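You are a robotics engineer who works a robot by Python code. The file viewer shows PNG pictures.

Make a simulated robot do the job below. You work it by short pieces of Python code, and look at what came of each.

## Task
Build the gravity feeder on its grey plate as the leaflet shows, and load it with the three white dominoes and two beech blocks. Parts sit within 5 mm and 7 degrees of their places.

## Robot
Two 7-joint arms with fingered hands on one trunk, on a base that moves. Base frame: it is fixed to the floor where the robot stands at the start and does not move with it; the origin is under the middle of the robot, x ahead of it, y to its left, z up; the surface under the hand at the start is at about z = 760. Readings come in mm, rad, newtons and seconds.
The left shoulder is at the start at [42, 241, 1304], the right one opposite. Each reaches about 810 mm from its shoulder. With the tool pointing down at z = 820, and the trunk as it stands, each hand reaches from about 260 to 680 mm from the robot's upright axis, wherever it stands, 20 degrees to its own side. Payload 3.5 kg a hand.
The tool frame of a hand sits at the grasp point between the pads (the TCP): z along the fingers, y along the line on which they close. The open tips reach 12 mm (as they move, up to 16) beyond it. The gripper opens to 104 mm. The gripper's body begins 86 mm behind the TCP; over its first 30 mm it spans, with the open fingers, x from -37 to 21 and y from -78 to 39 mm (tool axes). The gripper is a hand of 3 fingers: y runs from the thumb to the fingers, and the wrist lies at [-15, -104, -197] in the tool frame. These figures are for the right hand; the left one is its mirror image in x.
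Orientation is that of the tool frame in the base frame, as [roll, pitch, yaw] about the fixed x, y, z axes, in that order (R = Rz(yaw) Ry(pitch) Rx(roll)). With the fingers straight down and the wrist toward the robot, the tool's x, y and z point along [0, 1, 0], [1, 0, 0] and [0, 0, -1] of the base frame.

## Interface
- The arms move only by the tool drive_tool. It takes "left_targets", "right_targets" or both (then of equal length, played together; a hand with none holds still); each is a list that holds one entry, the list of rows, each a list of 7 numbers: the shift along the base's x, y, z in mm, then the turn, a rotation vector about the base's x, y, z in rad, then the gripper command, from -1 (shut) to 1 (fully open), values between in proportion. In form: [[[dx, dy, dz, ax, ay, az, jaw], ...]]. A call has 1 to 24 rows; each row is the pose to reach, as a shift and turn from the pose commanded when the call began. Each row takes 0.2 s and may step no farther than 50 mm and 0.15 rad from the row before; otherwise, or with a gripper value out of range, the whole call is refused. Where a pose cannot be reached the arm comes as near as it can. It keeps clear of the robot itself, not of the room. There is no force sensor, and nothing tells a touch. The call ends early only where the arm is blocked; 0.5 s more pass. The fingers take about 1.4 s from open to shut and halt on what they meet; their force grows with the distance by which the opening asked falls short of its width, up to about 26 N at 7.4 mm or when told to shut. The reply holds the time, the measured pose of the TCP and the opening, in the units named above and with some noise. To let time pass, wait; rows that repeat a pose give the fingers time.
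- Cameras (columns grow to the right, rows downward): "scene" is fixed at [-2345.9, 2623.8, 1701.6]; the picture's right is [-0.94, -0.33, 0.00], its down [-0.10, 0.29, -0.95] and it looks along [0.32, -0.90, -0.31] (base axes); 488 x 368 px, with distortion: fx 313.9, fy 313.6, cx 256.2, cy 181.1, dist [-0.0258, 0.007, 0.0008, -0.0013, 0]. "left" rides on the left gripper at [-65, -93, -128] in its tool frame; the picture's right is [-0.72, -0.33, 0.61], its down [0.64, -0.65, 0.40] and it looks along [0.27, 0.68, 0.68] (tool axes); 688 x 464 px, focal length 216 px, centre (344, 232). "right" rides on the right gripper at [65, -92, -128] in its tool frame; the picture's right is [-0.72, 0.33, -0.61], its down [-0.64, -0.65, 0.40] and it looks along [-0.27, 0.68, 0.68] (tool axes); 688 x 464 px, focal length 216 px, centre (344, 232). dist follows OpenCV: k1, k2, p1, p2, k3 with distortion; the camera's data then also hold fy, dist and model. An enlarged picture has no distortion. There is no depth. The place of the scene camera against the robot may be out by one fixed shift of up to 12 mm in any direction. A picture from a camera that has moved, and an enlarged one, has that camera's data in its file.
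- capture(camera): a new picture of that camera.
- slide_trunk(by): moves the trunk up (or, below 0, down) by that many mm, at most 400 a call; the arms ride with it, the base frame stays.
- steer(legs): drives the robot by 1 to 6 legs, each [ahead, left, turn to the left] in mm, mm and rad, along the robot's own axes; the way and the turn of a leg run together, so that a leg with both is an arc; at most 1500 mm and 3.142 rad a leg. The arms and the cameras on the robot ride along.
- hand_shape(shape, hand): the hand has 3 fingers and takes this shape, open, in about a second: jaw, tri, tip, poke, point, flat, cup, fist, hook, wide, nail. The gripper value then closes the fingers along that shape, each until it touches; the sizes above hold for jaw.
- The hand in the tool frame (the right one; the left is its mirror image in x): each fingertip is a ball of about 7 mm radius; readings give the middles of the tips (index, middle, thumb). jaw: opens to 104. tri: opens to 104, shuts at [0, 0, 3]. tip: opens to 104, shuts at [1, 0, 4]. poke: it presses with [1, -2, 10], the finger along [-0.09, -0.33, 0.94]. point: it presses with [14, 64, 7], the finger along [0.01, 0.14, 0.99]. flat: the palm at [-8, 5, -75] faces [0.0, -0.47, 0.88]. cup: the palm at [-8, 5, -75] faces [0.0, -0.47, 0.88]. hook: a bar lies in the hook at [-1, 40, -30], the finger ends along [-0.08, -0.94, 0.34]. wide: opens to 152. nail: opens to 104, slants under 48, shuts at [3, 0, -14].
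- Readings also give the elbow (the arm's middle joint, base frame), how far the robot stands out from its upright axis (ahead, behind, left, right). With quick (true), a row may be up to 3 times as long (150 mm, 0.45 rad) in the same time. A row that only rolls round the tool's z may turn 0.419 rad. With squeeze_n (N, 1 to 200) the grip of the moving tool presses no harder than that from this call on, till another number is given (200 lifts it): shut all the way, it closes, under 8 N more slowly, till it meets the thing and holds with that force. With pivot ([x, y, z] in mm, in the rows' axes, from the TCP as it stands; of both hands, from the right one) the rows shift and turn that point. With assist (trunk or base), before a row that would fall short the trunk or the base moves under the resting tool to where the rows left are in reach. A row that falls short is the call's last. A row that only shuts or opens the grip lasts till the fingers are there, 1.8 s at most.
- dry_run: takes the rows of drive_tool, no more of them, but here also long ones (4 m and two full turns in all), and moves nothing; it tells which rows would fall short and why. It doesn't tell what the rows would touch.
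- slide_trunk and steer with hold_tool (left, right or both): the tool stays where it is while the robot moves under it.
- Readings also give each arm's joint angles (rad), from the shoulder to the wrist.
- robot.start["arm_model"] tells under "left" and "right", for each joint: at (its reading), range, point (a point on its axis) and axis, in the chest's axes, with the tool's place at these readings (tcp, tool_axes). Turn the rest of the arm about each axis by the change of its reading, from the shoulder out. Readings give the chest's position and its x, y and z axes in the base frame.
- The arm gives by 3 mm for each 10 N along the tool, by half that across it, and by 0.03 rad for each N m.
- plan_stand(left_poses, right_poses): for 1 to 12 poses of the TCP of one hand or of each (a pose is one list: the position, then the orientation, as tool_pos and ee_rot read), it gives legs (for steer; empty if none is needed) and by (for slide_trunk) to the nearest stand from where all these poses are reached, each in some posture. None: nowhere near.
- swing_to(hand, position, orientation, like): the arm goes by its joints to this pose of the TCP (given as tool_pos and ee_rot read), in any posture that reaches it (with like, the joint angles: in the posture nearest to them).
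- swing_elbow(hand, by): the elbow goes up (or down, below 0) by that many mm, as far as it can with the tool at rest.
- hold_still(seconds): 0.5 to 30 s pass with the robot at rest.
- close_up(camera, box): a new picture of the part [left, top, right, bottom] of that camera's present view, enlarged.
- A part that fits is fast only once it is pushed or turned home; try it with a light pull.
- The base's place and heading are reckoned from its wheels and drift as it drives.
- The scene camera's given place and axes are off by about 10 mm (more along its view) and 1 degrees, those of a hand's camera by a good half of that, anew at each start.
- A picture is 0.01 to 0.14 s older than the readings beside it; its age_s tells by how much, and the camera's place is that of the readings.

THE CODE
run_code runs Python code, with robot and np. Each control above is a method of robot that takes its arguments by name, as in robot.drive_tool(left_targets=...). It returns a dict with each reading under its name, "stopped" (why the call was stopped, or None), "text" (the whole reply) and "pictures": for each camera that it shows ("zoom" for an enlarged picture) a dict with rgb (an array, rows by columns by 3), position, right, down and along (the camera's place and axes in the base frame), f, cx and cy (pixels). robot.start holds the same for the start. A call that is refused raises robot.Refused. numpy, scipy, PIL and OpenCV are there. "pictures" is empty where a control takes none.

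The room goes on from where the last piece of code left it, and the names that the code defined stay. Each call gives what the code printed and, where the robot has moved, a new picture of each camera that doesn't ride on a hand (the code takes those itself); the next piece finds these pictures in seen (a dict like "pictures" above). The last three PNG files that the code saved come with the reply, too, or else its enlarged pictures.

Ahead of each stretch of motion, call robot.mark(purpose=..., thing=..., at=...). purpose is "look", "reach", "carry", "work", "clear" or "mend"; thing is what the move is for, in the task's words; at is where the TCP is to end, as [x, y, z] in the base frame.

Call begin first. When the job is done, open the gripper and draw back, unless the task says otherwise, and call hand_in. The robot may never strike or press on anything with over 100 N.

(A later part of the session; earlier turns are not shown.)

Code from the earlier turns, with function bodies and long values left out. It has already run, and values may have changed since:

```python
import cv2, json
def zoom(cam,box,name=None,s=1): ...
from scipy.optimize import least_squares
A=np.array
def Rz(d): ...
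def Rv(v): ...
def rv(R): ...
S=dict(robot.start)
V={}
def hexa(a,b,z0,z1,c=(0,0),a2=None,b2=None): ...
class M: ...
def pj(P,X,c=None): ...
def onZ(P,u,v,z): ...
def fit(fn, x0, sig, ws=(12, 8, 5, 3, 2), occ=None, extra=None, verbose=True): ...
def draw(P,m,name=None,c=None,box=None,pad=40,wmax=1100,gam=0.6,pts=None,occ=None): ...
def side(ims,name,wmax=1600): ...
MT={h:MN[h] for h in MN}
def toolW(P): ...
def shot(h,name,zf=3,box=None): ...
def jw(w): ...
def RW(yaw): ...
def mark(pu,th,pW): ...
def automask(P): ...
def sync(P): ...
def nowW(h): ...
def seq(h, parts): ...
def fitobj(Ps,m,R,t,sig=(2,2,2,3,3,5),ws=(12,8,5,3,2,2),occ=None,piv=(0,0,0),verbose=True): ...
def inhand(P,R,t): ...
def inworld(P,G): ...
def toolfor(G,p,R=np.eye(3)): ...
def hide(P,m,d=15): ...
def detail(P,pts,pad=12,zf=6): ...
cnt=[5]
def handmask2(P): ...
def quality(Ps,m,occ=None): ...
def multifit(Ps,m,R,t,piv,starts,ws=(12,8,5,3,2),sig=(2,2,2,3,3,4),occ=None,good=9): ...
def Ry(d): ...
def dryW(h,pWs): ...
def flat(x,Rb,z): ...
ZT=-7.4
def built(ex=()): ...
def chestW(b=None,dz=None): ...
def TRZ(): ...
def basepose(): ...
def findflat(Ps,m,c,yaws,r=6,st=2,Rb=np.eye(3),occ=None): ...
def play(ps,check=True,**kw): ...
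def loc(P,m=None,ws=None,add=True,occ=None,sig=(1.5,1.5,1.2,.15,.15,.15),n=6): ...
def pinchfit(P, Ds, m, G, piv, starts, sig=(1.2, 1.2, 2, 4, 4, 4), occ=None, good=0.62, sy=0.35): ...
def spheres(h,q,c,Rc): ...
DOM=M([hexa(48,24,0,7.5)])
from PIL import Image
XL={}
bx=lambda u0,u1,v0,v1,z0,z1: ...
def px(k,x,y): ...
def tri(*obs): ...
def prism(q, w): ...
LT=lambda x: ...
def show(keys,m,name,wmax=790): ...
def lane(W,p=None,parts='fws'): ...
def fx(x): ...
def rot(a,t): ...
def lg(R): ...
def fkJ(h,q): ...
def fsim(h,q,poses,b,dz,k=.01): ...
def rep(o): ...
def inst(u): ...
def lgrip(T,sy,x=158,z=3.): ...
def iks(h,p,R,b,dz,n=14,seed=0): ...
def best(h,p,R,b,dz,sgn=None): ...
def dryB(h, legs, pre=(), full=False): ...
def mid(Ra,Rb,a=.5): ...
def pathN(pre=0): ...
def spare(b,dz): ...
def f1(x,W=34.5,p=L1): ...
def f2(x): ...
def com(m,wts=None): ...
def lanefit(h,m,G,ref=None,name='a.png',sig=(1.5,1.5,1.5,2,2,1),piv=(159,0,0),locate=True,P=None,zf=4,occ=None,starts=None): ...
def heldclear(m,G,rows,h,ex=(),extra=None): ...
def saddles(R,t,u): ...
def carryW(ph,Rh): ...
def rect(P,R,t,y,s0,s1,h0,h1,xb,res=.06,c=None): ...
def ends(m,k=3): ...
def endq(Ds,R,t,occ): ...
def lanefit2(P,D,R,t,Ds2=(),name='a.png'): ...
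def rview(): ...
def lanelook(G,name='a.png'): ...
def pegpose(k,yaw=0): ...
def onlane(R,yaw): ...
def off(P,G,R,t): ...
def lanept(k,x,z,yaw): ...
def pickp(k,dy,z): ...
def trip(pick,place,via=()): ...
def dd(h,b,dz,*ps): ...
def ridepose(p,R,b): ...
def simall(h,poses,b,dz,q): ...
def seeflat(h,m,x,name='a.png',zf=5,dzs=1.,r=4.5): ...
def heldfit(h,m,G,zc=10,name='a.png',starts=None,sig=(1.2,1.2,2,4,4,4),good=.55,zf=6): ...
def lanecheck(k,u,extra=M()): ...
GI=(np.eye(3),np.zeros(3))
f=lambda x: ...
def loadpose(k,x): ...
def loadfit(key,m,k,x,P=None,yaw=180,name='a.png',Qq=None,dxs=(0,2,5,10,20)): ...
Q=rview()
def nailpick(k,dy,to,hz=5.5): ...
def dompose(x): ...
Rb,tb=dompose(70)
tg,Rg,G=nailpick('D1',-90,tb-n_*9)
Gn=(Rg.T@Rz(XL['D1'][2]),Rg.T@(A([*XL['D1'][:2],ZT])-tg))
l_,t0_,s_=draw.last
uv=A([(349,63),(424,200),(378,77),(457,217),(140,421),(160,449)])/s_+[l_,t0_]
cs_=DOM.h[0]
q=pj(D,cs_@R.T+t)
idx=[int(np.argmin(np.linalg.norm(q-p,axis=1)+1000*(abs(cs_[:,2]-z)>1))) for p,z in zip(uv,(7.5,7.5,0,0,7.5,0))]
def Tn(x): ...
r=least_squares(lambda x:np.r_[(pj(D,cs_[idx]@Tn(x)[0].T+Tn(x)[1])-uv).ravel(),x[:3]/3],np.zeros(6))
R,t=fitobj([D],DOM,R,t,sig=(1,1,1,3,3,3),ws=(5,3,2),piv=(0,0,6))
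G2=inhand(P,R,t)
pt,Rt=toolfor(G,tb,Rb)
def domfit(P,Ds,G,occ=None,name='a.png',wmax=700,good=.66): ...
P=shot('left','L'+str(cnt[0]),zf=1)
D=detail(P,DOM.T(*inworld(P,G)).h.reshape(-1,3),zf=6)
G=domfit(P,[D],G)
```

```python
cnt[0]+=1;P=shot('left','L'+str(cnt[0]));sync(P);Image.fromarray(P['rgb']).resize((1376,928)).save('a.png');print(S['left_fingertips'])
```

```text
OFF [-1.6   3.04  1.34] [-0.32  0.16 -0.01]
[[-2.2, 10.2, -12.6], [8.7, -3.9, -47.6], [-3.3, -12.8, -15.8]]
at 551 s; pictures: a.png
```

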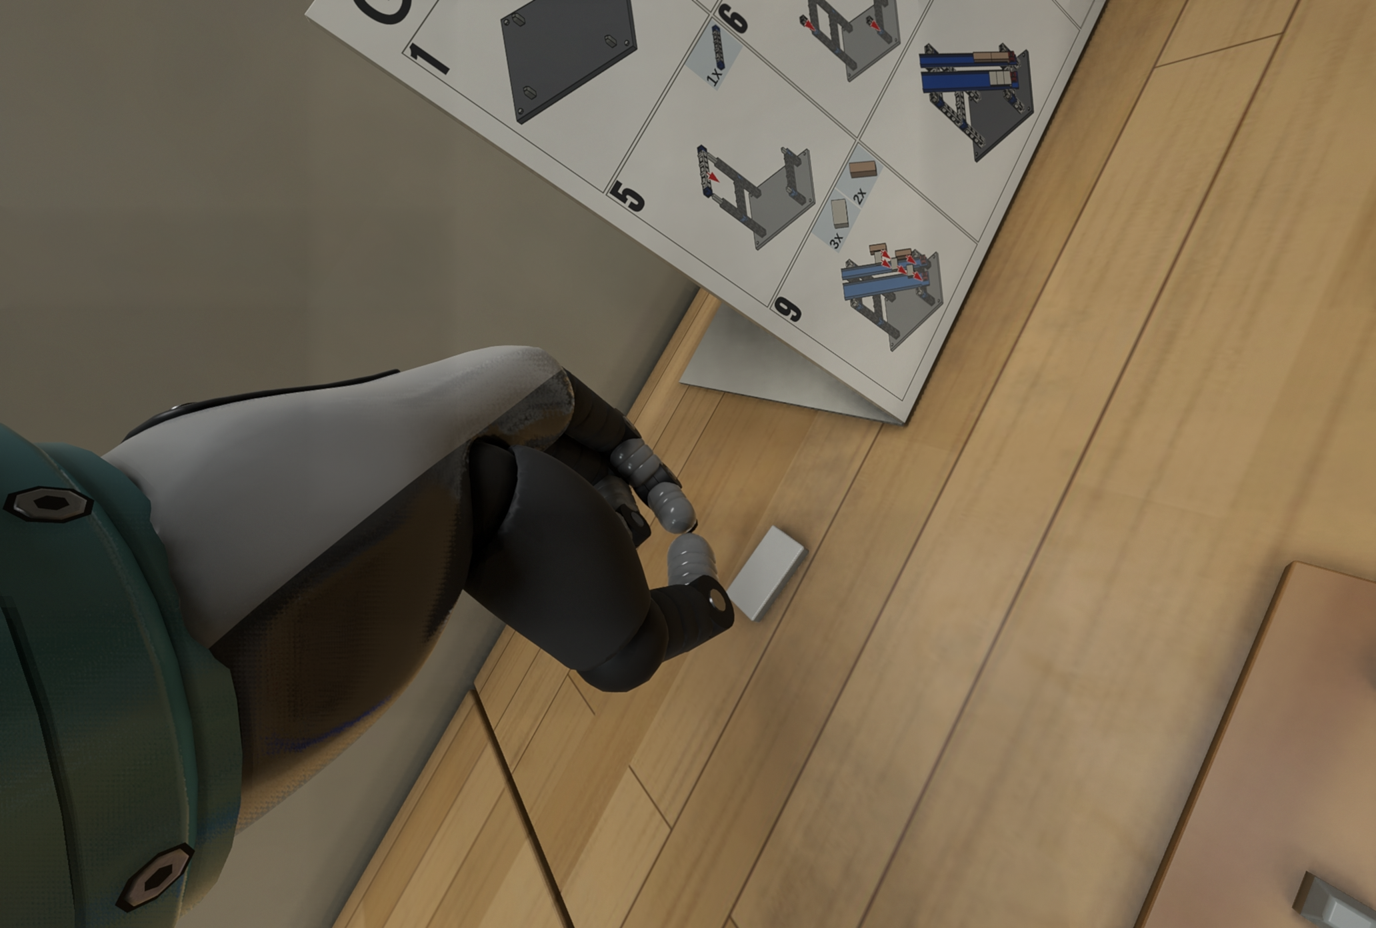

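```python
X=A([onZ(P,p[0]*1.5,p[1]*1.5,ZT+7.5) for p in[(776,526),(806,549),(754,620),(728,592)]]);print(X.round(1).tolist(),np.linalg.norm(X-np.roll(X,1,0),axis=1))
d_=(X[3]+X[2]-X[0]-X[1]);x0=A([*X.mean(0)[:2],np.degrees(np.arctan2(d_[1],d_[0]))])
D=detail(P,DOM.T(*flat(x0,np.eye(3),ZT)).h.reshape(-1,3),zf=6,pad=16);handmask2(D);XL['D1']=findflat([D],DOM,x0,x0[2]+A([-2,0,2]),r=2.25,st=.75)
Tm=A([-1.7,-1.4,-14.5]);Rg=RW(XL['D1'][2]-90);tg=A([*XL['D1'][:2],ZT])-Rg@Tm;print(tg)
mark('mend','white domino',tg+[0,0,4])
play({'left':seq('left',[([(tg+[-6,2,45],Rg,jw(34)),(tg+[0,0,12],Rg,jw(34))],[22,10])])});print(S['left_fingertips'])
cnt[0]+=1;P=shot('left','L'+str(cnt[0]));sync(P)
D=detail(P,DOM.T(*flat(XL['D1'],np.eye(3),ZT)).h.reshape(-1,3),zf=6,pad=26);handmask2(D)
x2,sd=fit(lambda x:[(D,DOM.T(*flat(x[:3],np.eye(3),ZT+x[3])),None)],np.r_[XL['D1'],0],[3,3,4,1],ws=(12,8,5,3,2));print(x2,sd)
draw(D,DOM.T(*flat(x2[:3],np.eye(3),ZT+x2[3])),'a.png',wmax=1000,box=[0,0,9999,9999])
```

```text
[[274.8, 307.2, 0.1], [251.9, 311.0, 0.1], [259.6, 357.5, 0.1], [282.4, 353.5, 0.1]] [46.93 23.19 47.16 23.2 ]
flat [268.4  332.86  81.89] q 0.61
[270.03 334.35 -21.9 ]
left W [268.08 334.69 -10.51] err [-0.38 -3.16 -1.96] [ 0.14 -0.09 -0.13] w 33.0
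[[-1.9, 23.8, -12.8], [8.9, -4.8, -47.2], [-1.8, -24.3, -15.1]]
OFF [0.82 3.06 1.44] [-0.17  0.04  0.16]
fit [(154, 109, 0.23)]
[268.28 332.3   81.61  -0.67] [0.26 0.08 0.22 0.32]
at 553 s; pictures: scene, a.png
```

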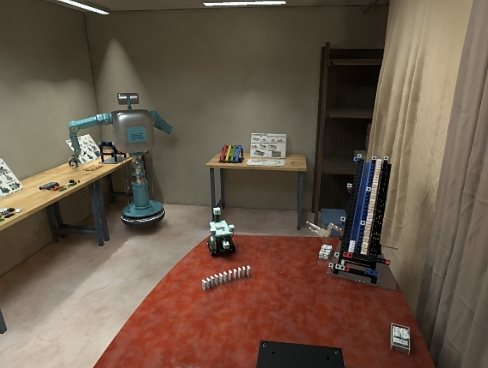

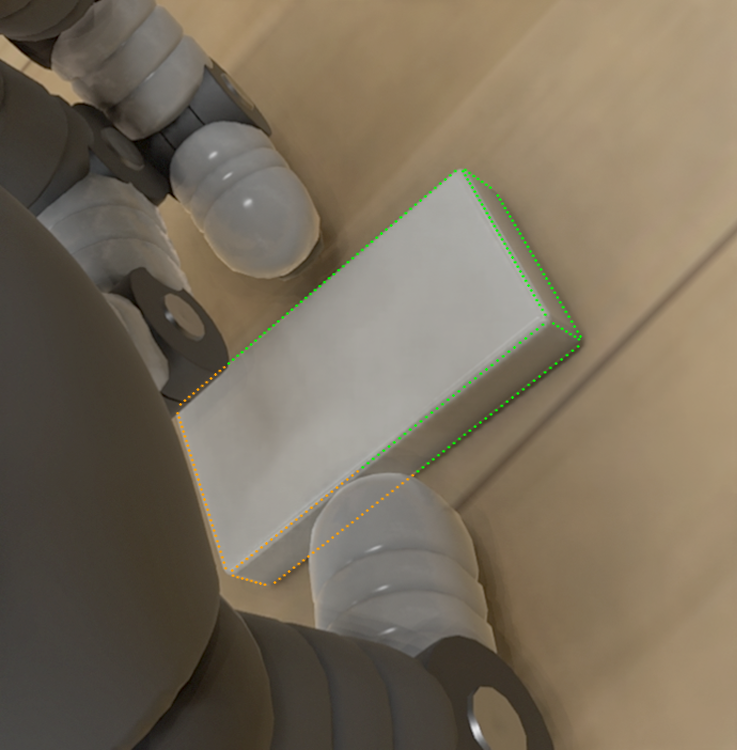

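```python
BOXF=[300,220,414,297];BOXF2=[300,262,414,339]
def fshot():
    return [zoom('left',b)['rgb'] for b in(BOXF,BOXF2)]
def gray(a): a=cv2.GaussianBlur(a.astype(np.float32).mean(-1),(0,0),1);return a-cv2.GaussianBlur(a,(0,0),8)
F0=fshot();XL['D1']=x2[:3].copy();dzc=x2[3]
Rg=RW(XL['D1'][2]-90);tg=A([*XL['D1'][:2],ZT+dzc])-Rg@Tm
P0=P;z0=zoom('left',BOXF);z1=zoom('left',BOXF2)
def tippx(z,i): z=dict(z);return pj(z,A(S['left_fingertips'][i]),MT['left'])
c0=tippx(z0,0);c1=tippx(z1,2)+[0,25];print(c0,c1,z0['f'])
def shiftof(a,b,c,r=32):
    x,y=int(c[0]),int(c[1]);T=gray(a)[y-r:y+r,x-r:x+r];W_=gray(b)[max(y-r-30,0):y+r+30,x-r-30:x+r+30];m=cv2.matchTemplate(W_,T,cv2.TM_CCOEFF_NORMED);j,i=np.unravel_index(m.argmax(),m.shape);return (int(i-30),int(j-min(30,y-r)),round(float(m.max()),2))
def state():
    cnt[0]+=1;P=shot('left','L'+str(cnt[0]),zf=1);D=detail(P,DOM.T(*flat(XL['D1'],np.eye(3),ZT)).h.reshape(-1,3),zf=6,pad=26);handmask2(D)
    x,sd=fit(lambda x:[(D,DOM.T(*flat(x[:3],np.eye(3),ZT+x[3])),None)],np.r_[XL['D1'],dzc],[3,3,4,3],ws=(12,8,5,3,2),verbose=False)
    F=fshot();pt=toolW(P)[0];print('tips middle over bench: read %.1f, by picture %.1f'%(pt[2]+14.5-ZT-dzc,pt[2]+14.5-ZT-x[3]),x[:3],'index px',shiftof(F0[0],F[0],c0),'thumb px',shiftof(F0[1],F[1],c1),S['left_fingertips'][::2])
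    return draw(D,M(),None,wmax=520,box=[0,0,9999,9999])
ims=[];mark('mend','white domino',tg+[0,0,3.5])
for hz in(8,5.5,3.2):
    play({'left':seq('left',[([(tg+[0,0,hz],Rg,jw(34))],3)])});ims.append(state())
side(ims,'a.png')
```

```text
[189.24 148.75] [304.48 227.89] 1300.0
left W [269.76 336.54 -14.51] err [-1.61 -0.4  -1.38] [-0.01  0.04  0.04] w 33.0
tips middle over bench: read 8.8, by picture 5.9 [266.57 331.89  81.64] index px (0, 0, 0.98) thumb px (0, 0, 0.99) [[-1.9, 23.8, -12.8], [-1.8, -24.3, -15.1]]
left W [269.87 335.69 -15.61] err [-1.31 -1.2   0.02] [ 0.08 -0.25  0.04] w 33.5
tips middle over bench: read 7.7, by picture 4.8 [266.48 332.49  81.68] index px (-2, -1, 0.96) thumb px (0, 0, 0.99) [[-1.8, 24.1, -14.0], [-1.8, -24.3, -15.1]]
left W [271.03 336.24 -16.51] err [-0.31 -0.4   1.42] [ 0.09 -0.37  0.04] w 34.5
tips middle over bench: read 6.9, by picture 3.9 [266.72 332.86  81.7 ] index px (-6, -4, 0.95) thumb px (-2, 1, 0.97) [[-2.2, 24.2, -14.5], [-1.3, -24.9, -16.1]]
at 555 s; pictures: scene, a.png
```

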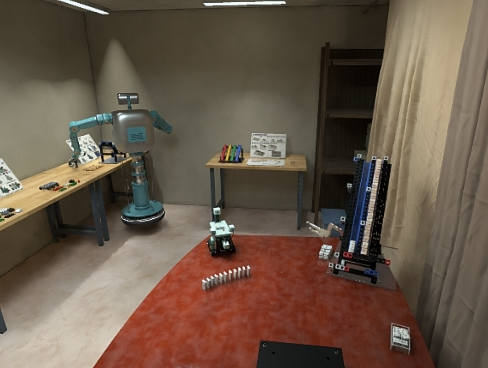

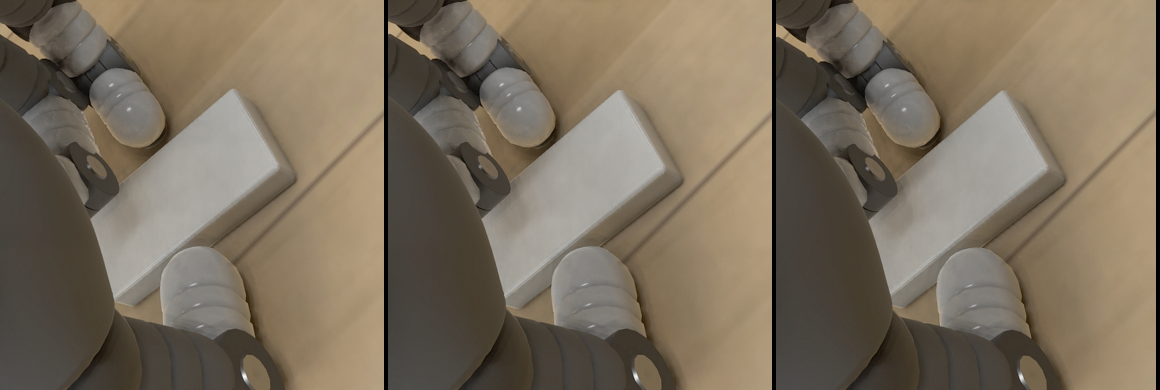

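```python
pn,Rn=nowW('left');Pc=V['L'+str(cnt[0])]
play({'left':seq('left',[('jaw',-1)])},squeeze_n=5);print(S['left_fingertips'],S['time_s']);F1=fshot()
assert S['left_gripper_width']>14
mark('carry','white domino',pt)
play({'left':seq('left',[([(tg+[0,0,18],Rg,-1)],8)])},squeeze_n=2);print(S['left_fingertips'],S['time_s']);F2=fshot()
side([np.clip((f[1]/255.)**.6*255,0,255).astype(np.uint8) for f in(F1,F2)]+[np.clip((F2[0]/255.)**.6*255,0,255).astype(np.uint8)],'b.png')
Gn=(Rg.T@Rz(XL['D1'][2]),A([-1.7,-1.4,-7.5]))
cnt[0]+=1;P=shot('left','L'+str(cnt[0]),zf=1);D=detail(P,DOM.T(*inworld(P,Gn)).h.reshape(-1,3),zf=6);handmask2(D);G=domfit(P,[D],Gn)
```

```text
left W [271.15 335.9  -16.51] err [-0.11 -0.7   1.42] [-0.1  -0.21 -0.07] w 24.6
[[-2.4, 18.0, -13.7], [8.9, -4.8, -47.2], [-2.1, -20.4, -14.9]] 556.1
left W [269.81 333.34  -5.41] err [-0.81 -3.5  -2.28] [ 0.07 -0.14 -0.07] w 21.2
[[-2.1, 17.0, -14.5], [9.1, -4.1, -52.8], [-1.7, -19.2, -15.4]] 556.9
quality [0.78]
fit [(141, 121, 0.21)]
obj d [ 0.24  0.04 -0.27  0.01 -0.23 -0.12] sd [0.39 0.1  0.49 0.48 0.4  0.34]
turn in hand [-0.8   0.29 -0.73] shift [-0.6 -1.4 -1.2] tips [[0.4, -17.1, 8.0], [11.1, 3.6, 46.6], [0.3, 19.1, 9.4]]
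at 557 s; pictures: scene, b.png, a.png
```

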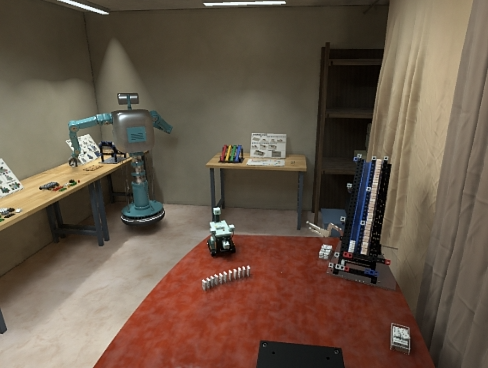

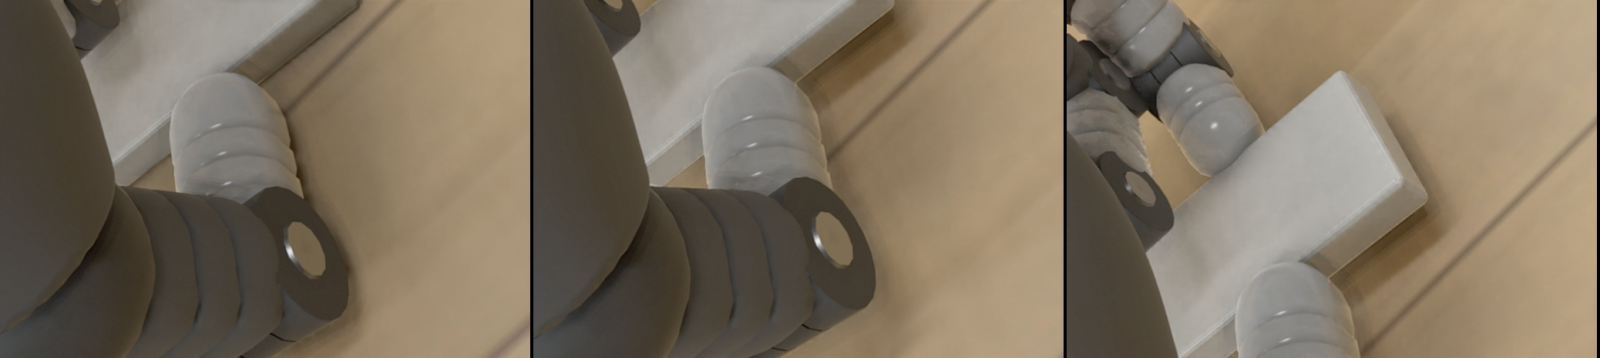

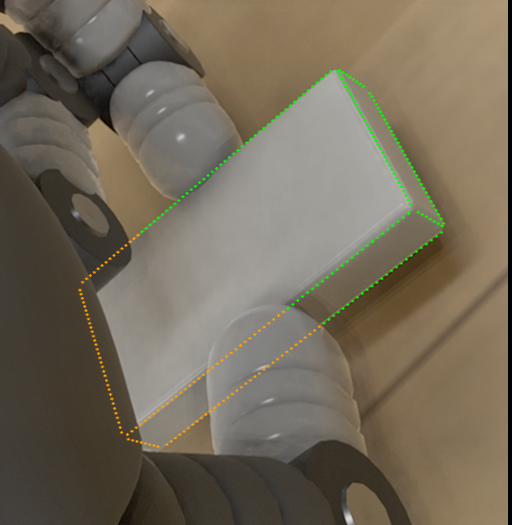

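```python
zz=zoom('left',BOXF);cd=pj(dict(zz),G[1]+G[0]@A([-24,12,7.5]),MT['left']);cd2=pj(dict(zz),G[1]+G[0]@A([-24,-12,7.5]),MT['left']);print(cd,cd2)
play({'left':seq('left',[([(A([190,300,tg[2]+19]),RW(-25),-1)],24)])});print(S['left_fingertips'],S['time_s']);F3=fshot()
print('domino px',shiftof(F2[0],F3[0],cd,24),shiftof(F2[0],F3[0],cd2,24),'index',shiftof(F2[0],F3[0],tippx(zz,0)),'thumb',shiftof(F2[1],F3[1],tippx(z1,2)+[0,25]))
side([np.clip((f[0]/255.)**.6*255,0,255).astype(np.uint8) for f in(F2,F3)],'b.png')
```

```text
[436.86 238.7 ] [354.35  88.58]
left W [191.8  300.86  -1.91] err [ 0.72 -1.79  0.22] [ 0.22 -0.08 -0.14] w 21.2
[[-2.1, 17.0, -14.5], [9.1, -4.1, -52.8], [-1.7, -19.2, -15.4]] 558.6
domino px (0, 0, 0.98) (0, 0, 0.81) index (-3, -4, 0.85) thumb (-4, 0, 0.88)
at 559 s; pictures: scene, b.png
```

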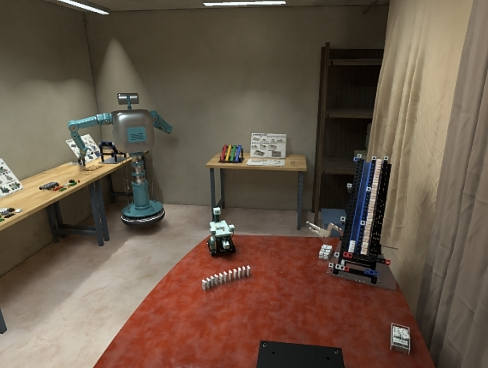

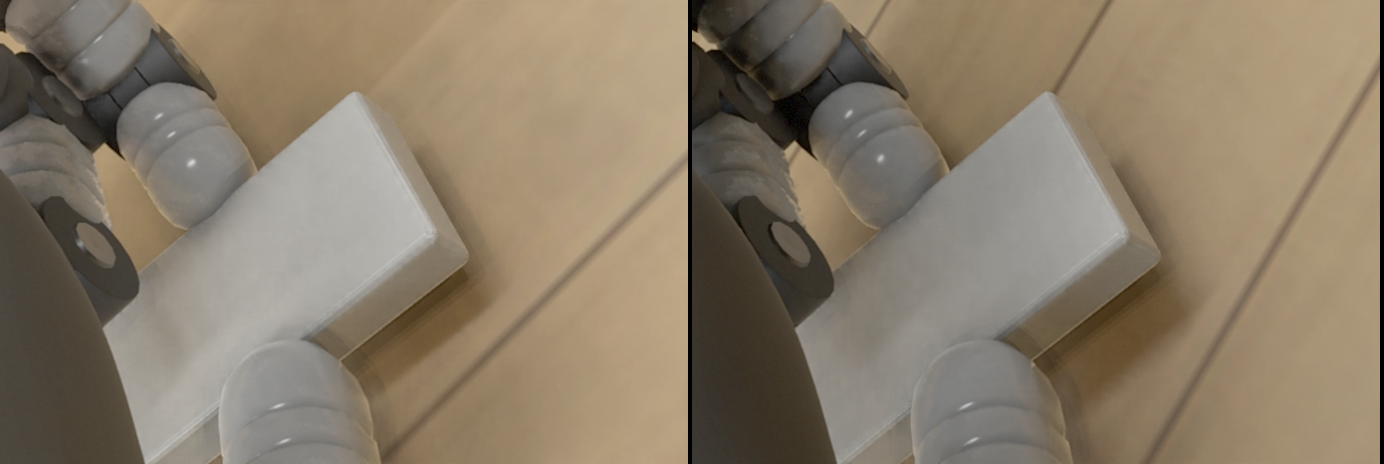

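```python
Rb,tb=dompose(70);n_=Rb[:,2];G=(G[0],G[1]+G[0]@A([.4,1.,1.1]));pt,Rt=toolfor(G,tb,Rb)
wps=[(A([188,190,110]),RW(-62),-1),(A([165,0,165]),mid(RW(-86),Rt,.25),-1),(pt+n_*66+[60,0,0],Rt,-1),(pt+n_*42+[5,0,0],Rt,-1),(pt+n_*15,Rt,-1)]
HN=M([hexa(50,110,-129,-40),hexa(20,90,-40,-7)])
rows=seq('left',[(wps,[34,40,34,24,10])]);o=heldclear(DOM,G,rows,'left');o2=heldclear(HN,GI,rows,'left')
simall('left',[(w[0],w[1]) for w in wps]+[(pt,Rt)],basepose(),TRZ(),S['left_joint angles'])
assert dryW('left',[(w[0],w[1]) for w in wps]+[(pt,Rt)]).startswith('every') and o2[:-4,0].min()>20
mark('carry','white domino',pt)
play({'left':rows});print(S['left_fingertips'],S['time_s']);F4=fshot()
print('domino px',shiftof(F2[0],F4[0],cd,24),shiftof(F2[0],F4[0],cd2,24))
def domlook(G,name='a.png'):
    global Q
    Q=rview();cnt[0]+=1;P=shot('left','L'+str(cnt[0]));automask(P);hide(P,DOM.T(*inworld(P,G)),60);loc(P);pts=DOM.T(*inworld(P,G)).h.reshape(-1,3)
    D=detail(P,pts,zf=6);handmask2(D);Dq=detail(Q,pts,zf=6,pad=8);G2=domfit(P,[D,Dq],G,occ=built(),name=name,good=.55);sync(P);off(P,G2,Rb,tb);return P,G2
P,G=domlook(G)
```

```text
held vs build [180, 162, 144, 127, 111, 95, 74, 60, 57, 72, 83, 59, 41, 37, 42, 50, 45, 39, 32, 22, 13, 8] leaflet 62 wall 435 bench 21
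held vs build [180, 162, 144, 126, 111, 96, 74, 58, 48, 49, 65, 65, 49, 37, 42, 44, 38, 28, 18, 9, 3, 2] leaflet 36 wall 333 bench 21
     err 0/0 mg 0.38(j5) elbow [ 52. 161. 321.] q [ 0.9  0.3 -1.2  1.5  0.9 -1.6  0.3] {'build': (16, 'knuckle'), 'leaflet': (43, 'knuckle'), 'wall': (358, 'palm'), 'back': (222, 'knuckle')}
left W [-37.08 -86.3  100.39] err [-3.21 -2.91 -0.76] [-0.17  0.13  0.02] w 21.1
[[-2.1, 17.0, -14.5], [9.1, -4.1, -52.8], [-1.7, -19.2, -15.4]] 563.4
domino px (30, 25, 0.67) (-1, 2, 0.88)
loc q [0.64, 0.63, 0.63, 0.63] d [ 2.46 -1.72  1.87  0.15  0.24  0.11] tool [-213.79 -231.41  201.39] [ 0.21  0.34 25.05]
loc q [0.62, 0.62, 0.62, 0.6] d [ 2.27 -0.14  0.33  0.02  0.24  0.18] tool [-34.42 -86.58 100.38] [ 27.85  27.7  -86.59]
quality [0.61]
fit [(139, 109, 0.6), (92, 58, 0.67)]
obj d [ 0.03 -0.01 -0.17 -0.04  0.18 -0.01] sd [0.07 0.06 0.21 0.37 0.37 0.21]
turn in hand [0.73 0.05 0.09] shift [-0.4 -0.3 -0.4] tips [[0.3, -17.7, 7.5], [11.1, 3.5, 45.9], [0.3, 18.5, 8.4]]
OFF [0.56 2.56 0.76] [ 0.18 -0.37 -0.18]
offset in target frame [ 0.   0.5 15. ] turn [0.5 0.6 0.1]
at 563 s; pictures: scene, a.png
```

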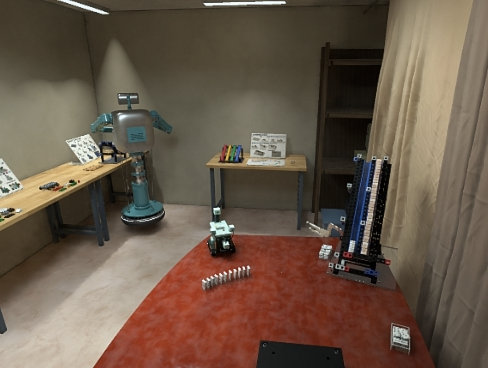

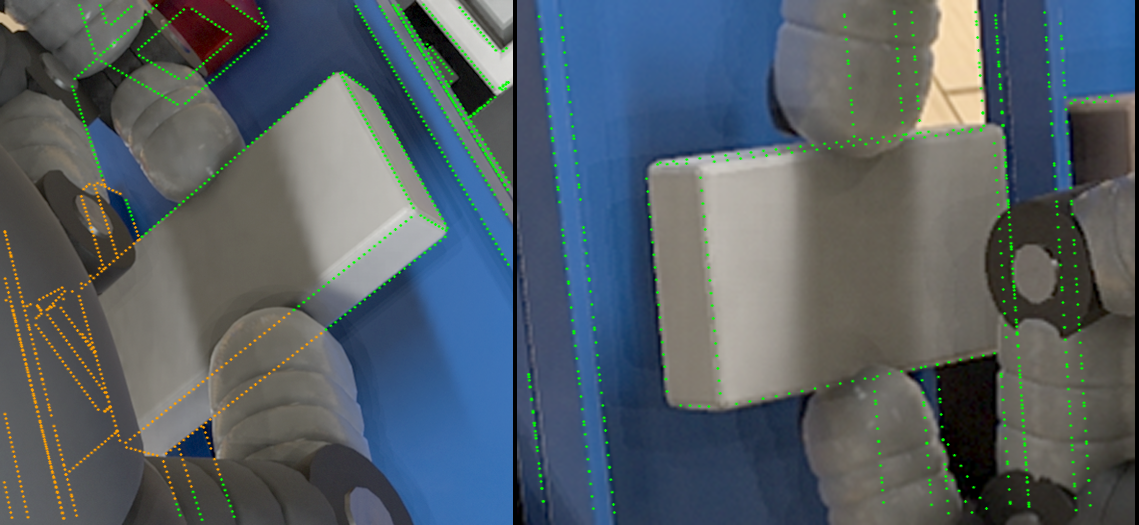

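```python
def sideview(P,name='a.png',marks=()):
    pt_,Rt_=toolW(P);Dq=detail(Q,A([[0,y,z] for y in(-60,75) for z in(-80,30)])@Rt_.T+pt_,zf=5,pad=6)
    Yg,Zg=np.meshgrid(np.arange(-60,80,.125),np.arange(-70,20,.125));X=np.stack([Yg*0,Yg,Zg],-1)@Rt_.T+pt_;q=pj(Dq,X).astype(np.float32)
    im=np.clip((cv2.remap(Dq['rgb'],q[...,0],q[...,1],cv2.INTER_LINEAR)/255.)**.6*255,0,255).astype(np.uint8)
    for y in(20,30,40,50): cv2.line(im,((y+60)*8,0),((y+60)*8,720),(0,255,0),1)
    for z in(-30,-20,-10): cv2.line(im,(0,(z+70)*8),(1120,(z+70)*8),(0,255,0),1)
    Image.fromarray(im).save(name)
sideview(P)
```

```text
at 563 s; pictures: a.png
```

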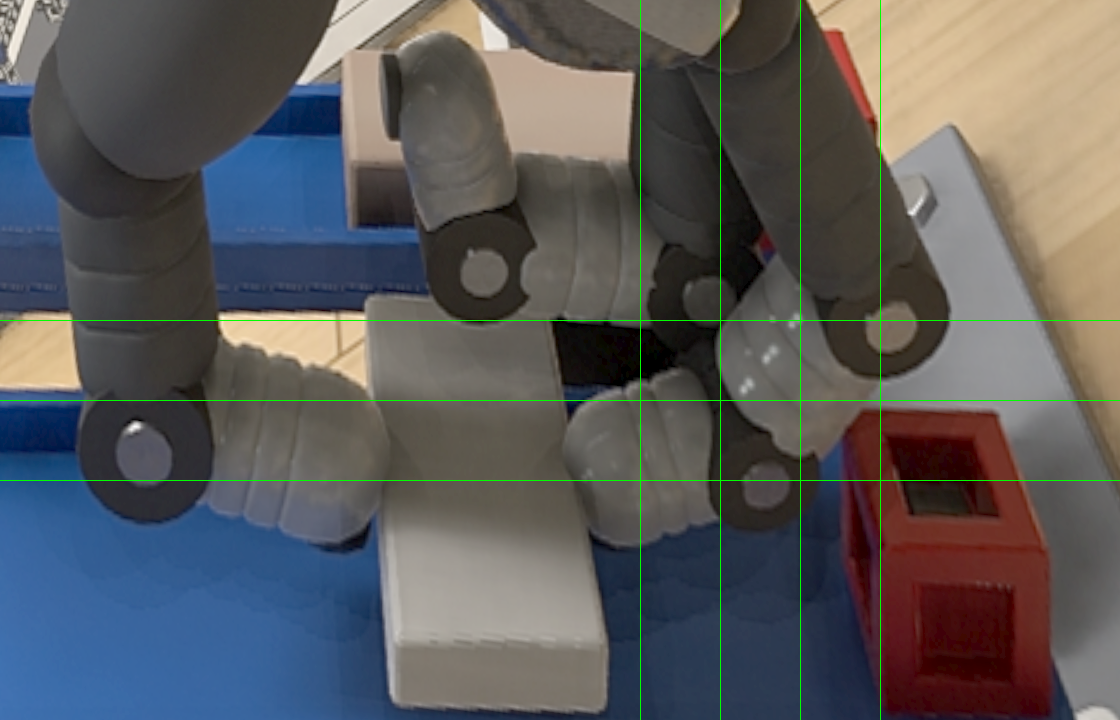

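```python
Rb,tb=dompose(88);pt,Rt=toolfor(G,tb,Rb);mark('carry','white domino',pt)
play({'left':seq('left',[([(pt+n_*12,Rt,-1)],6),([(pt+n_*3.5,Rt,-1)],3.5)])})
P,G=domlook(G);sideview(P,'b.png')
```

```text
left W [-32.97 -65.07 101.09] err [ 0.43 -1.63 -0.68] [-0.16 -0.1  -0.07] w 21.2
loc q [0.64, 0.64, 0.64, 0.64] d [ 2.22 -1.63  1.69  0.17  0.22  0.08] tool [-214.01 -231.39  201.25] [ 0.22  0.31 25.02]
loc q [0.61, 0.61, 0.61, 0.61] d [ 0.9   0.11  0.4  -0.13  0.33  0.2 ] tool [-32.76 -65.51 101.49] [ 27.85  26.72 -87.03]
quality [0.55, 0.62]
fit [(139, 121, 0.39), (64, 30, 1.11)]
obj d [-0.01 -0.03  0.01 -0.02 -0.22 -0.13] sd [0.08 0.06 0.24 0.39 0.44 0.24]
turn in hand [-2.2  -6.48 -0.4 ] shift [ 1.2 -1.  -0.7] tips [[0.2, -17.1, 7.6], [15.1, 2.7, 45.3], [0.1, 19.1, 9.9]]
OFF [-0.74  2.01  0.28] [ 0.34 -0.3  -0.13]
offset in target frame [ 2.6 -0.5  3. ] turn [-2.4 -6.5 -0.4]
at 565 s; pictures: scene, a.png, b.png
```

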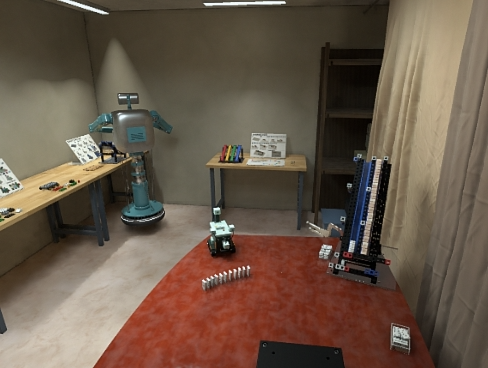

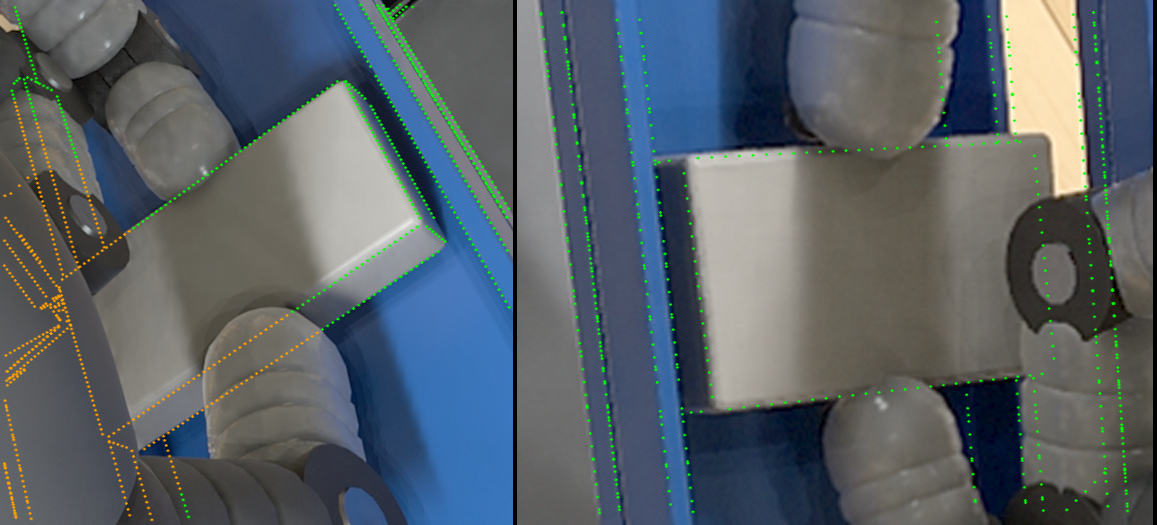

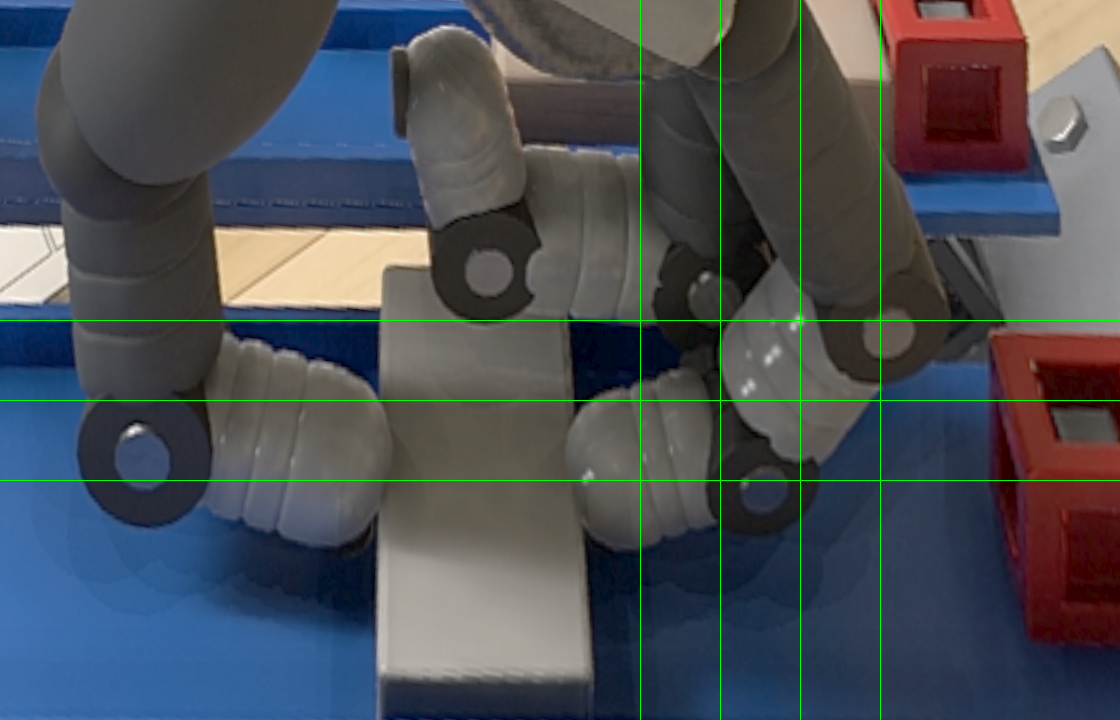

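```python
pn,Rn=nowW('left');mark('carry','white domino',pn+[-3,0,0]-n_*2.5)
play({'left':seq('left',[([(pn+[-3.2,0,0]+n_*.6,Rn,-1)],1.8)])})
P,G=domlook(G)
```

```text
left W [-36.5  -63.91 101.49] err [-0.24 -0.24 -0.77] [-0.13  0.03 -0.24] w 21.2
loc q [0.64, 0.64, 0.64, 0.64] d [ 2.49 -1.79  1.86  0.16  0.25  0.13] tool [-213.67 -231.46  201.37] [ 0.21  0.35 25.07]
loc q [0.61, 0.6, 0.6, 0.6] d [ 1.54  0.17  0.37 -0.21  0.29  0.18] tool [-35.65 -65.16 101.43] [ 28.    26.6  -87.02]
quality [0.6]
fit [(112, 97, 0.21), (60, 23, 0.96)]
obj d [ 0.04 -0.   -0.11 -0.09 -0.14  0.01] sd [0.1  0.05 0.22 0.35 0.54 0.18]
turn in hand [0.85 3.17 0.76] shift [-0.6 -0.2 -0.4] tips [[0.1, -16.8, 8.3], [13.1, 3.4, 46.5], [0.4, 19.4, 10.1]]
OFF [-0.88  1.26  0.83] [ 0.28 -0.14 -0.08]
offset in target frame [-0.9 -0.4  2.3] turn [-1.5 -3.5  0.4]
at 566 s; pictures: scene, a.png
```

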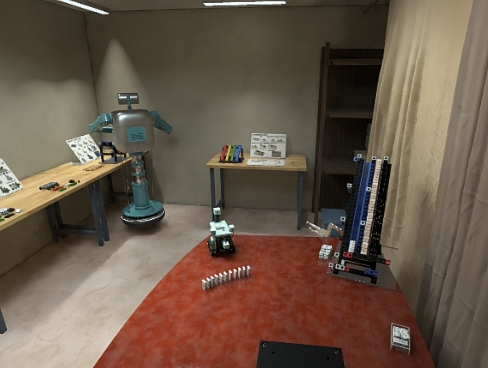

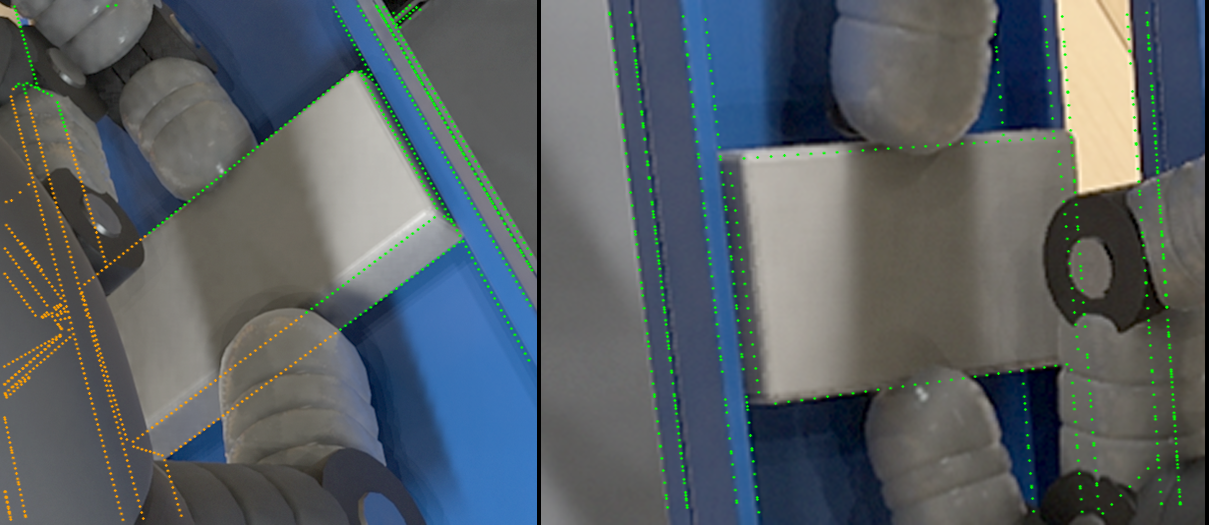

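```python
Gprev=G
pts=DOM.T(*inworld(P,G)).h.reshape(-1,3);D=detail(P,pts,zf=6);handmask2(D);Dq=detail(Q,pts,zf=6,pad=8)
R,t=inworld(P,G);res=[]
for a in(-2,-4,-6,-8):
  for dx in(0,1,2):
    for dz in(0,1):
        Rn_=R@Ry(a);tn_=t+R@A([dx,0,dz+6])-Rn_@A([0,0,6]);r=fitobj([D,Dq],DOM,Rn_,tn_,sig=(1,1,1,3,3,3),ws=(6,4,3,2),piv=(0,0,6),occ=built(),verbose=False);res.append((quality([D,Dq],DOM.T(*r),built()),r))
res.sort(key=lambda e:-e[0])
for q_,r in res[:4]: print(round(q_,2),(Rb.T@(r[1]-tb)).round(1),np.degrees(rv(Rb.T@r[0])).round(1))
R,t=res[0][1];print(((DOM.h[0]@R.T+t-tb)@Rb).round(1));G=inhand(P,R,t)
side([draw(d,DOM.T(R,t)+built(),None,wmax=780,box=[0,0,9999,9999]) for d in(D,Dq)],'a.png')
```

```text
0.61 [-0.9 -0.4  2.3] [-1.5 -3.6  0.5]
0.6 [-0.5 -0.4  2.4] [-1.6 -3.4  0.4]
0.6 [-1.  -0.2  2.5] [-1.3 -3.4  0.3]
0.59 [-1.2 -0.4  2.3] [-1.6 -4.3  0.9]
[[-24.7 -12.6   1.1]
 [ 23.2 -12.2   4.1]
 [ 23.   11.8   3.5]
 [-24.9  11.4   0.5]
 [-25.2 -12.4   8.6]
 [ 22.7 -12.   11.6]
 [ 22.5  12.   11. ]
 [-25.4  11.6   8. ]]
at 566 s; pictures: a.png
```

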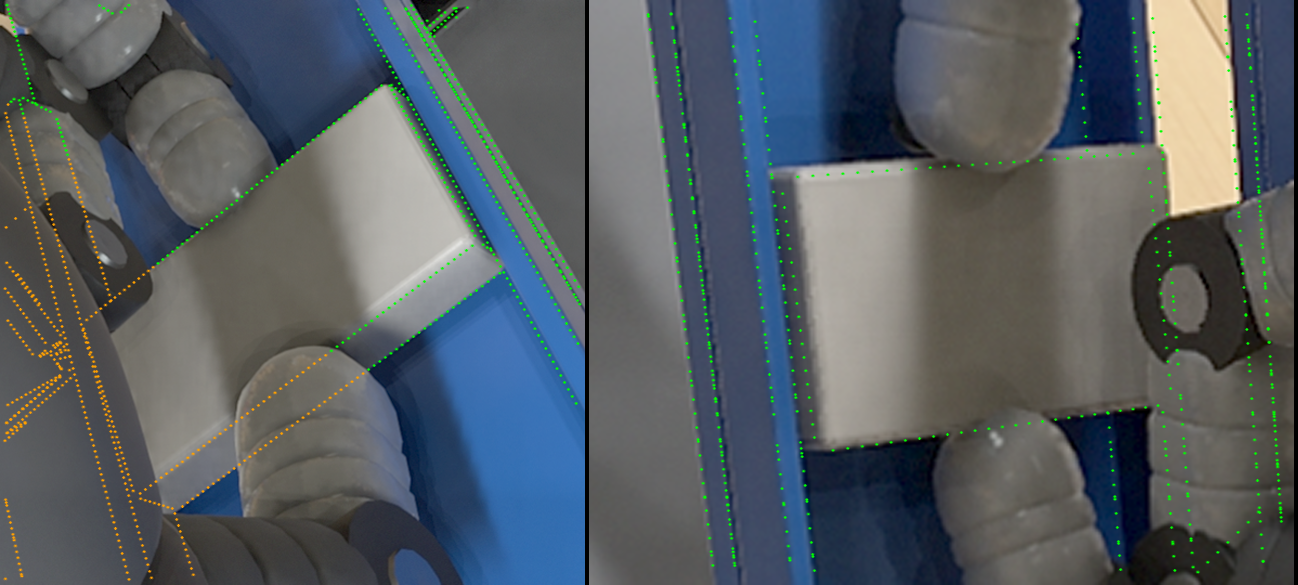

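```python
pn,Rn=nowW('left');pt=pn-n_*2.2;mark('carry','white domino',pt)
play({'left':seq('left',[([(pt,Rn,-1)],2.5)])})
mark('clear','white domino',pt+n_*50)
play({'left':seq('left',[('jaw',jw(31)),([(pt+n_*12,Rn,jw(31)),(pt+n_*50,Rn,jw(34))],[4,14])])},squeeze_n=5)
Q=rview();P=loadfit('D1',DOM,'WL',35.5,yaw=-90,Qq=Q);lanecheck('WL',-35.8);lanecheck('NL',35.8)
```

```text
left W [-36.26 -63.76 100.19] err [ 0.24 -1.27 -0.27] [-0.13  0.03 -0.12] w 21.2
left W [-37.77 -93.43 142.19] err [-0.73 -2.57  0.75] [-0.13  0.03 -0.24] w 34.9
loc q [0.66, 0.66, 0.66, 0.66] d [ 2.34 -1.4   1.71  0.15  0.23  0.09] tool [-213.79 -231.17  201.26] [ 0.2   0.33 25.03]
loc q [0.63, 0.63, 0.63, 0.63] d [ 2.25  1.22  0.22 -0.12  0.31  0.19] tool [-36.02 -93.09 141.48] [ 27.9   26.75 -87.05]
OFF [-0.9   1.83 -0.04] [ 0.29 -0.31 -0.09]
D1 in lane: x,y,yaw,z [35.2  1.1 -0.8  0.7] q 0.68
WL q 0.72 saddle offsets low [-1.1  0.   0.1] high [ 1.3  0.4 -0.7] turn [-0.1  0.2 -0.6]
NL q 0.71 saddle offsets low [-0.5  0.5 -0.2] high [ 0.6  0.4 -0.3] turn [ 0.2  0.  -0.3]
at 569 s; pictures: scene, a.png
```

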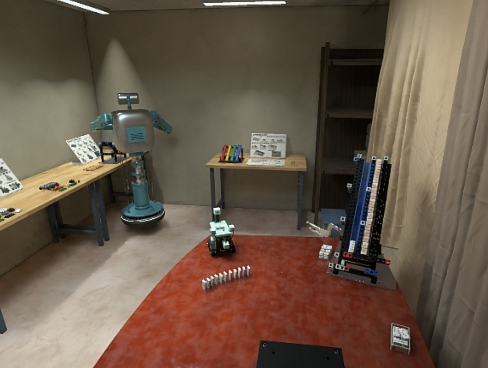

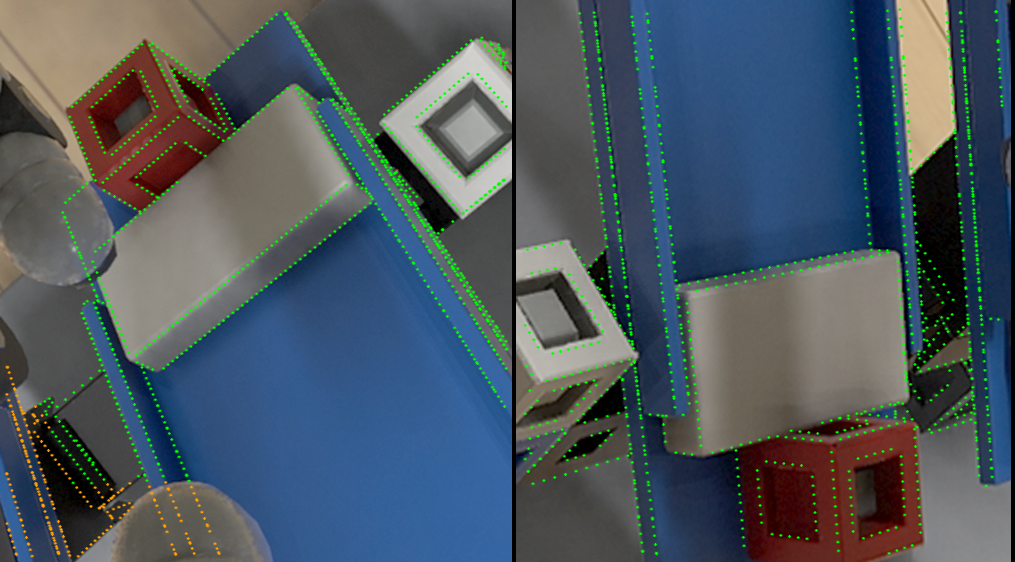

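```python
b8=A([-365,-105,-90.]);bb=basepose();pn,Rn=nowW('left')
holdL=(A([170,-150,150]),RW(-72));wL=[(A([60,-125,165]),mid(Rn,holdL[1],.5),jw(34)),(*holdL,jw(34))]
relR=lambda b,x,y,yaw,z:(A([b[0],b[1],0])+Rz(b[2])@A([x,y,0])+[0,0,z],RW(b[2]+yaw))
pR=relR(bb,305,-140,98,190);print(pR[0],relR(b8,305,-140,98,190)[0],dryW('right',[pR]),dryW('left',[(w[0],w[1]) for w in wL]))
o=fsim('right',S['right_joint angles'],[pR],bb,TRZ());print(rep(o));qr=o[-1][0]
c,Rc=chestW(b8,-100);print('right arm v min at the new stand',min(X[1]-r for nm,X,r in spheres('right',qr,c,Rc)))
q=simall('left',[(w[0],w[1]) for w in wL],bb,TRZ(),S['left_joint angles'])
for a in np.linspace(0,1,5)[1:]: q=simall('left',[holdL],bb+(b8-bb)*a,TRZ(),q)
low=(holdL[0]-[0,0,81],holdL[1]);q=simall('left',[low],b8,-100,q)
RD3=RW(XL['D3'][2]-90);tD3=A([*XL['D3'][:2],ZT])-RD3@Tm
w3=[(A([255,-310,55]),RW(-82)),(tD3+[0,0,50],RD3),(tD3+[0,0,3],RD3),(tD3+[0,0,25],RD3),(A([250,-330,20]),RW(-88))]
print(dd('left',b8,-100,*w3));q3=simall('left',w3,b8,-100,q);print(dryB('left',[(b8,-19,[holdL]),(b8,-100,[low]+w3)],[(w[0],w[1]) for w in wL]))
for dz in(60,100,140):
    Rb,tb=dompose(97);pt,Rt=toolfor(G,tb,Rb);st=(A([250,-330,20+100+dz]),RW(-88))
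    w4=[st,(A([60,-170,170]),mid(RW(-88),Rt,.6)),(pt+n_*45,Rt),(pt,Rt)];print(dz,dd('left',b8,dz,*w4),dryB('left',[(b8,-19,[holdL]),(b8,-100,[low]+w3),(b8,dz,w4)],[(w[0],w[1]) for w in wL]));simall('left',w4,b8,dz,q3)
```

```text
[-285.95 -145.85  190.  ] [-505. -410.  190.] every row is in reach every row is in reach
err 0/0 mg 0.27(j3) elbow [-620. -247.  334.] q [ 0.6  0.9 -0.8  2.2  1.4 -1.3 -0.7]
right arm v min at the new stand -498.55600608065225
     err 0/0 mg 0.59(j5) elbow [115. 230. 376.] q [ 1.1  0.7 -1.2  1.4  0.9 -0.9  0.4] {'build': (75, 'thumb'), 'leaflet': (142, 'knuckle'), 'wall': (359, 'knuckle'), 'back': (265, 'palm')}
     err 0/0 mg 0.67(j3) elbow [147. 228. 404.] q [ 0.7  1.2 -1.   1.8  0.9 -0.8  0.5] {'build': (95, 'upper'), 'leaflet': (142, 'knuckle'), 'wall': (212, 'knuckle'), 'back': (265, 'palm')}
     err 0/0 mg 0.41(j3) elbow [162. 163. 533.] q [ 0.4  1.7 -1.   2.1  0.5 -0.4  1.2] {'build': (117, 'thumb'), 'leaflet': (142, 'knuckle'), 'wall': (211, 'knuckle'), 'back': (245, 'upper')}
     err 0/0 mg 0.31(j3) elbow [127. 113. 576.] q [ 1.   2.1 -1.9  2.2 -0.2 -0.2  1.7] {'build': (117, 'thumb'), 'leaflet': (142, 'knuckle'), 'wall': (212, 'knuckle'), 'back': (239, 'upper')}
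     err 23/23 mg 0.00(j1) elbow [ 58.  73. 571.] q [ 1.3  2.6 -2.3  2.1 -0.3  0.1  1.5] {'build': (113, 'thumb'), 'leaflet': (145, 'knuckle'), 'wall': (211, 'knuckle'), 'back': (268, 'wrist')}
     err 37/37 mg 0.00(j1) elbow [ 57.  60. 490.] q [ 1.4  2.6 -2.3  2.1 -0.3  0.2  1.4] {'build': (53, 'thumb'), 'leaflet': (107, 'knuckle'), 'wall': (331, 'upper'), 'back': (267, 'wrist')}
[422, 546, 566, 556, 446]
     err 0/0 mg 0.05(j1) elbow [ 174. -133.  466.] q [ 0.9  1.8 -1.9  1.6  0.9  0.3  0.7] {'build': (64, 'thumb'), 'leaflet': (42, 'fore'), 'wall': (76, 'knuckle'), 'back': (67, 'fore')}
every row is in reach
60 [452, 289, 262, 299] every row is in reach
     err 167/0 mg 0.00(j2) elbow [ 169. -165.  526.] q [ 0.7  1.4 -2.5  2.3 -0.4 -0.8  2. ] {'build': (27, 'thumb'), 'leaflet': (124, 'thumb'), 'wall': (175, 'knuckle'), 'back': (163, 'fore')}
100 [454, 320, 298, 335] every row is in reach
     err 161/0 mg 0.00(j2) elbow [ 156. -175.  533.] q [ 0.6  1.3 -2.4  2.1 -0.3 -0.8  2.1] {'build': (27, 'thumb'), 'leaflet': (141, 'thumb'), 'wall': (175, 'knuckle'), 'back': (163, 'fore')}
140 [457, 352, 336, 372] every row is in reach
     err 179/0 mg 0.00(j2) elbow [ 143. -169.  545.] q [ 0.5  1.2 -2.3  2.  -0.3 -0.7  2.1] {'build': (27, 'thumb'), 'leaflet': (159, 'thumb'), 'wall': (175, 'knuckle'), 'back': (163, 'fore')}
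at 569 s; pictures: scene
```

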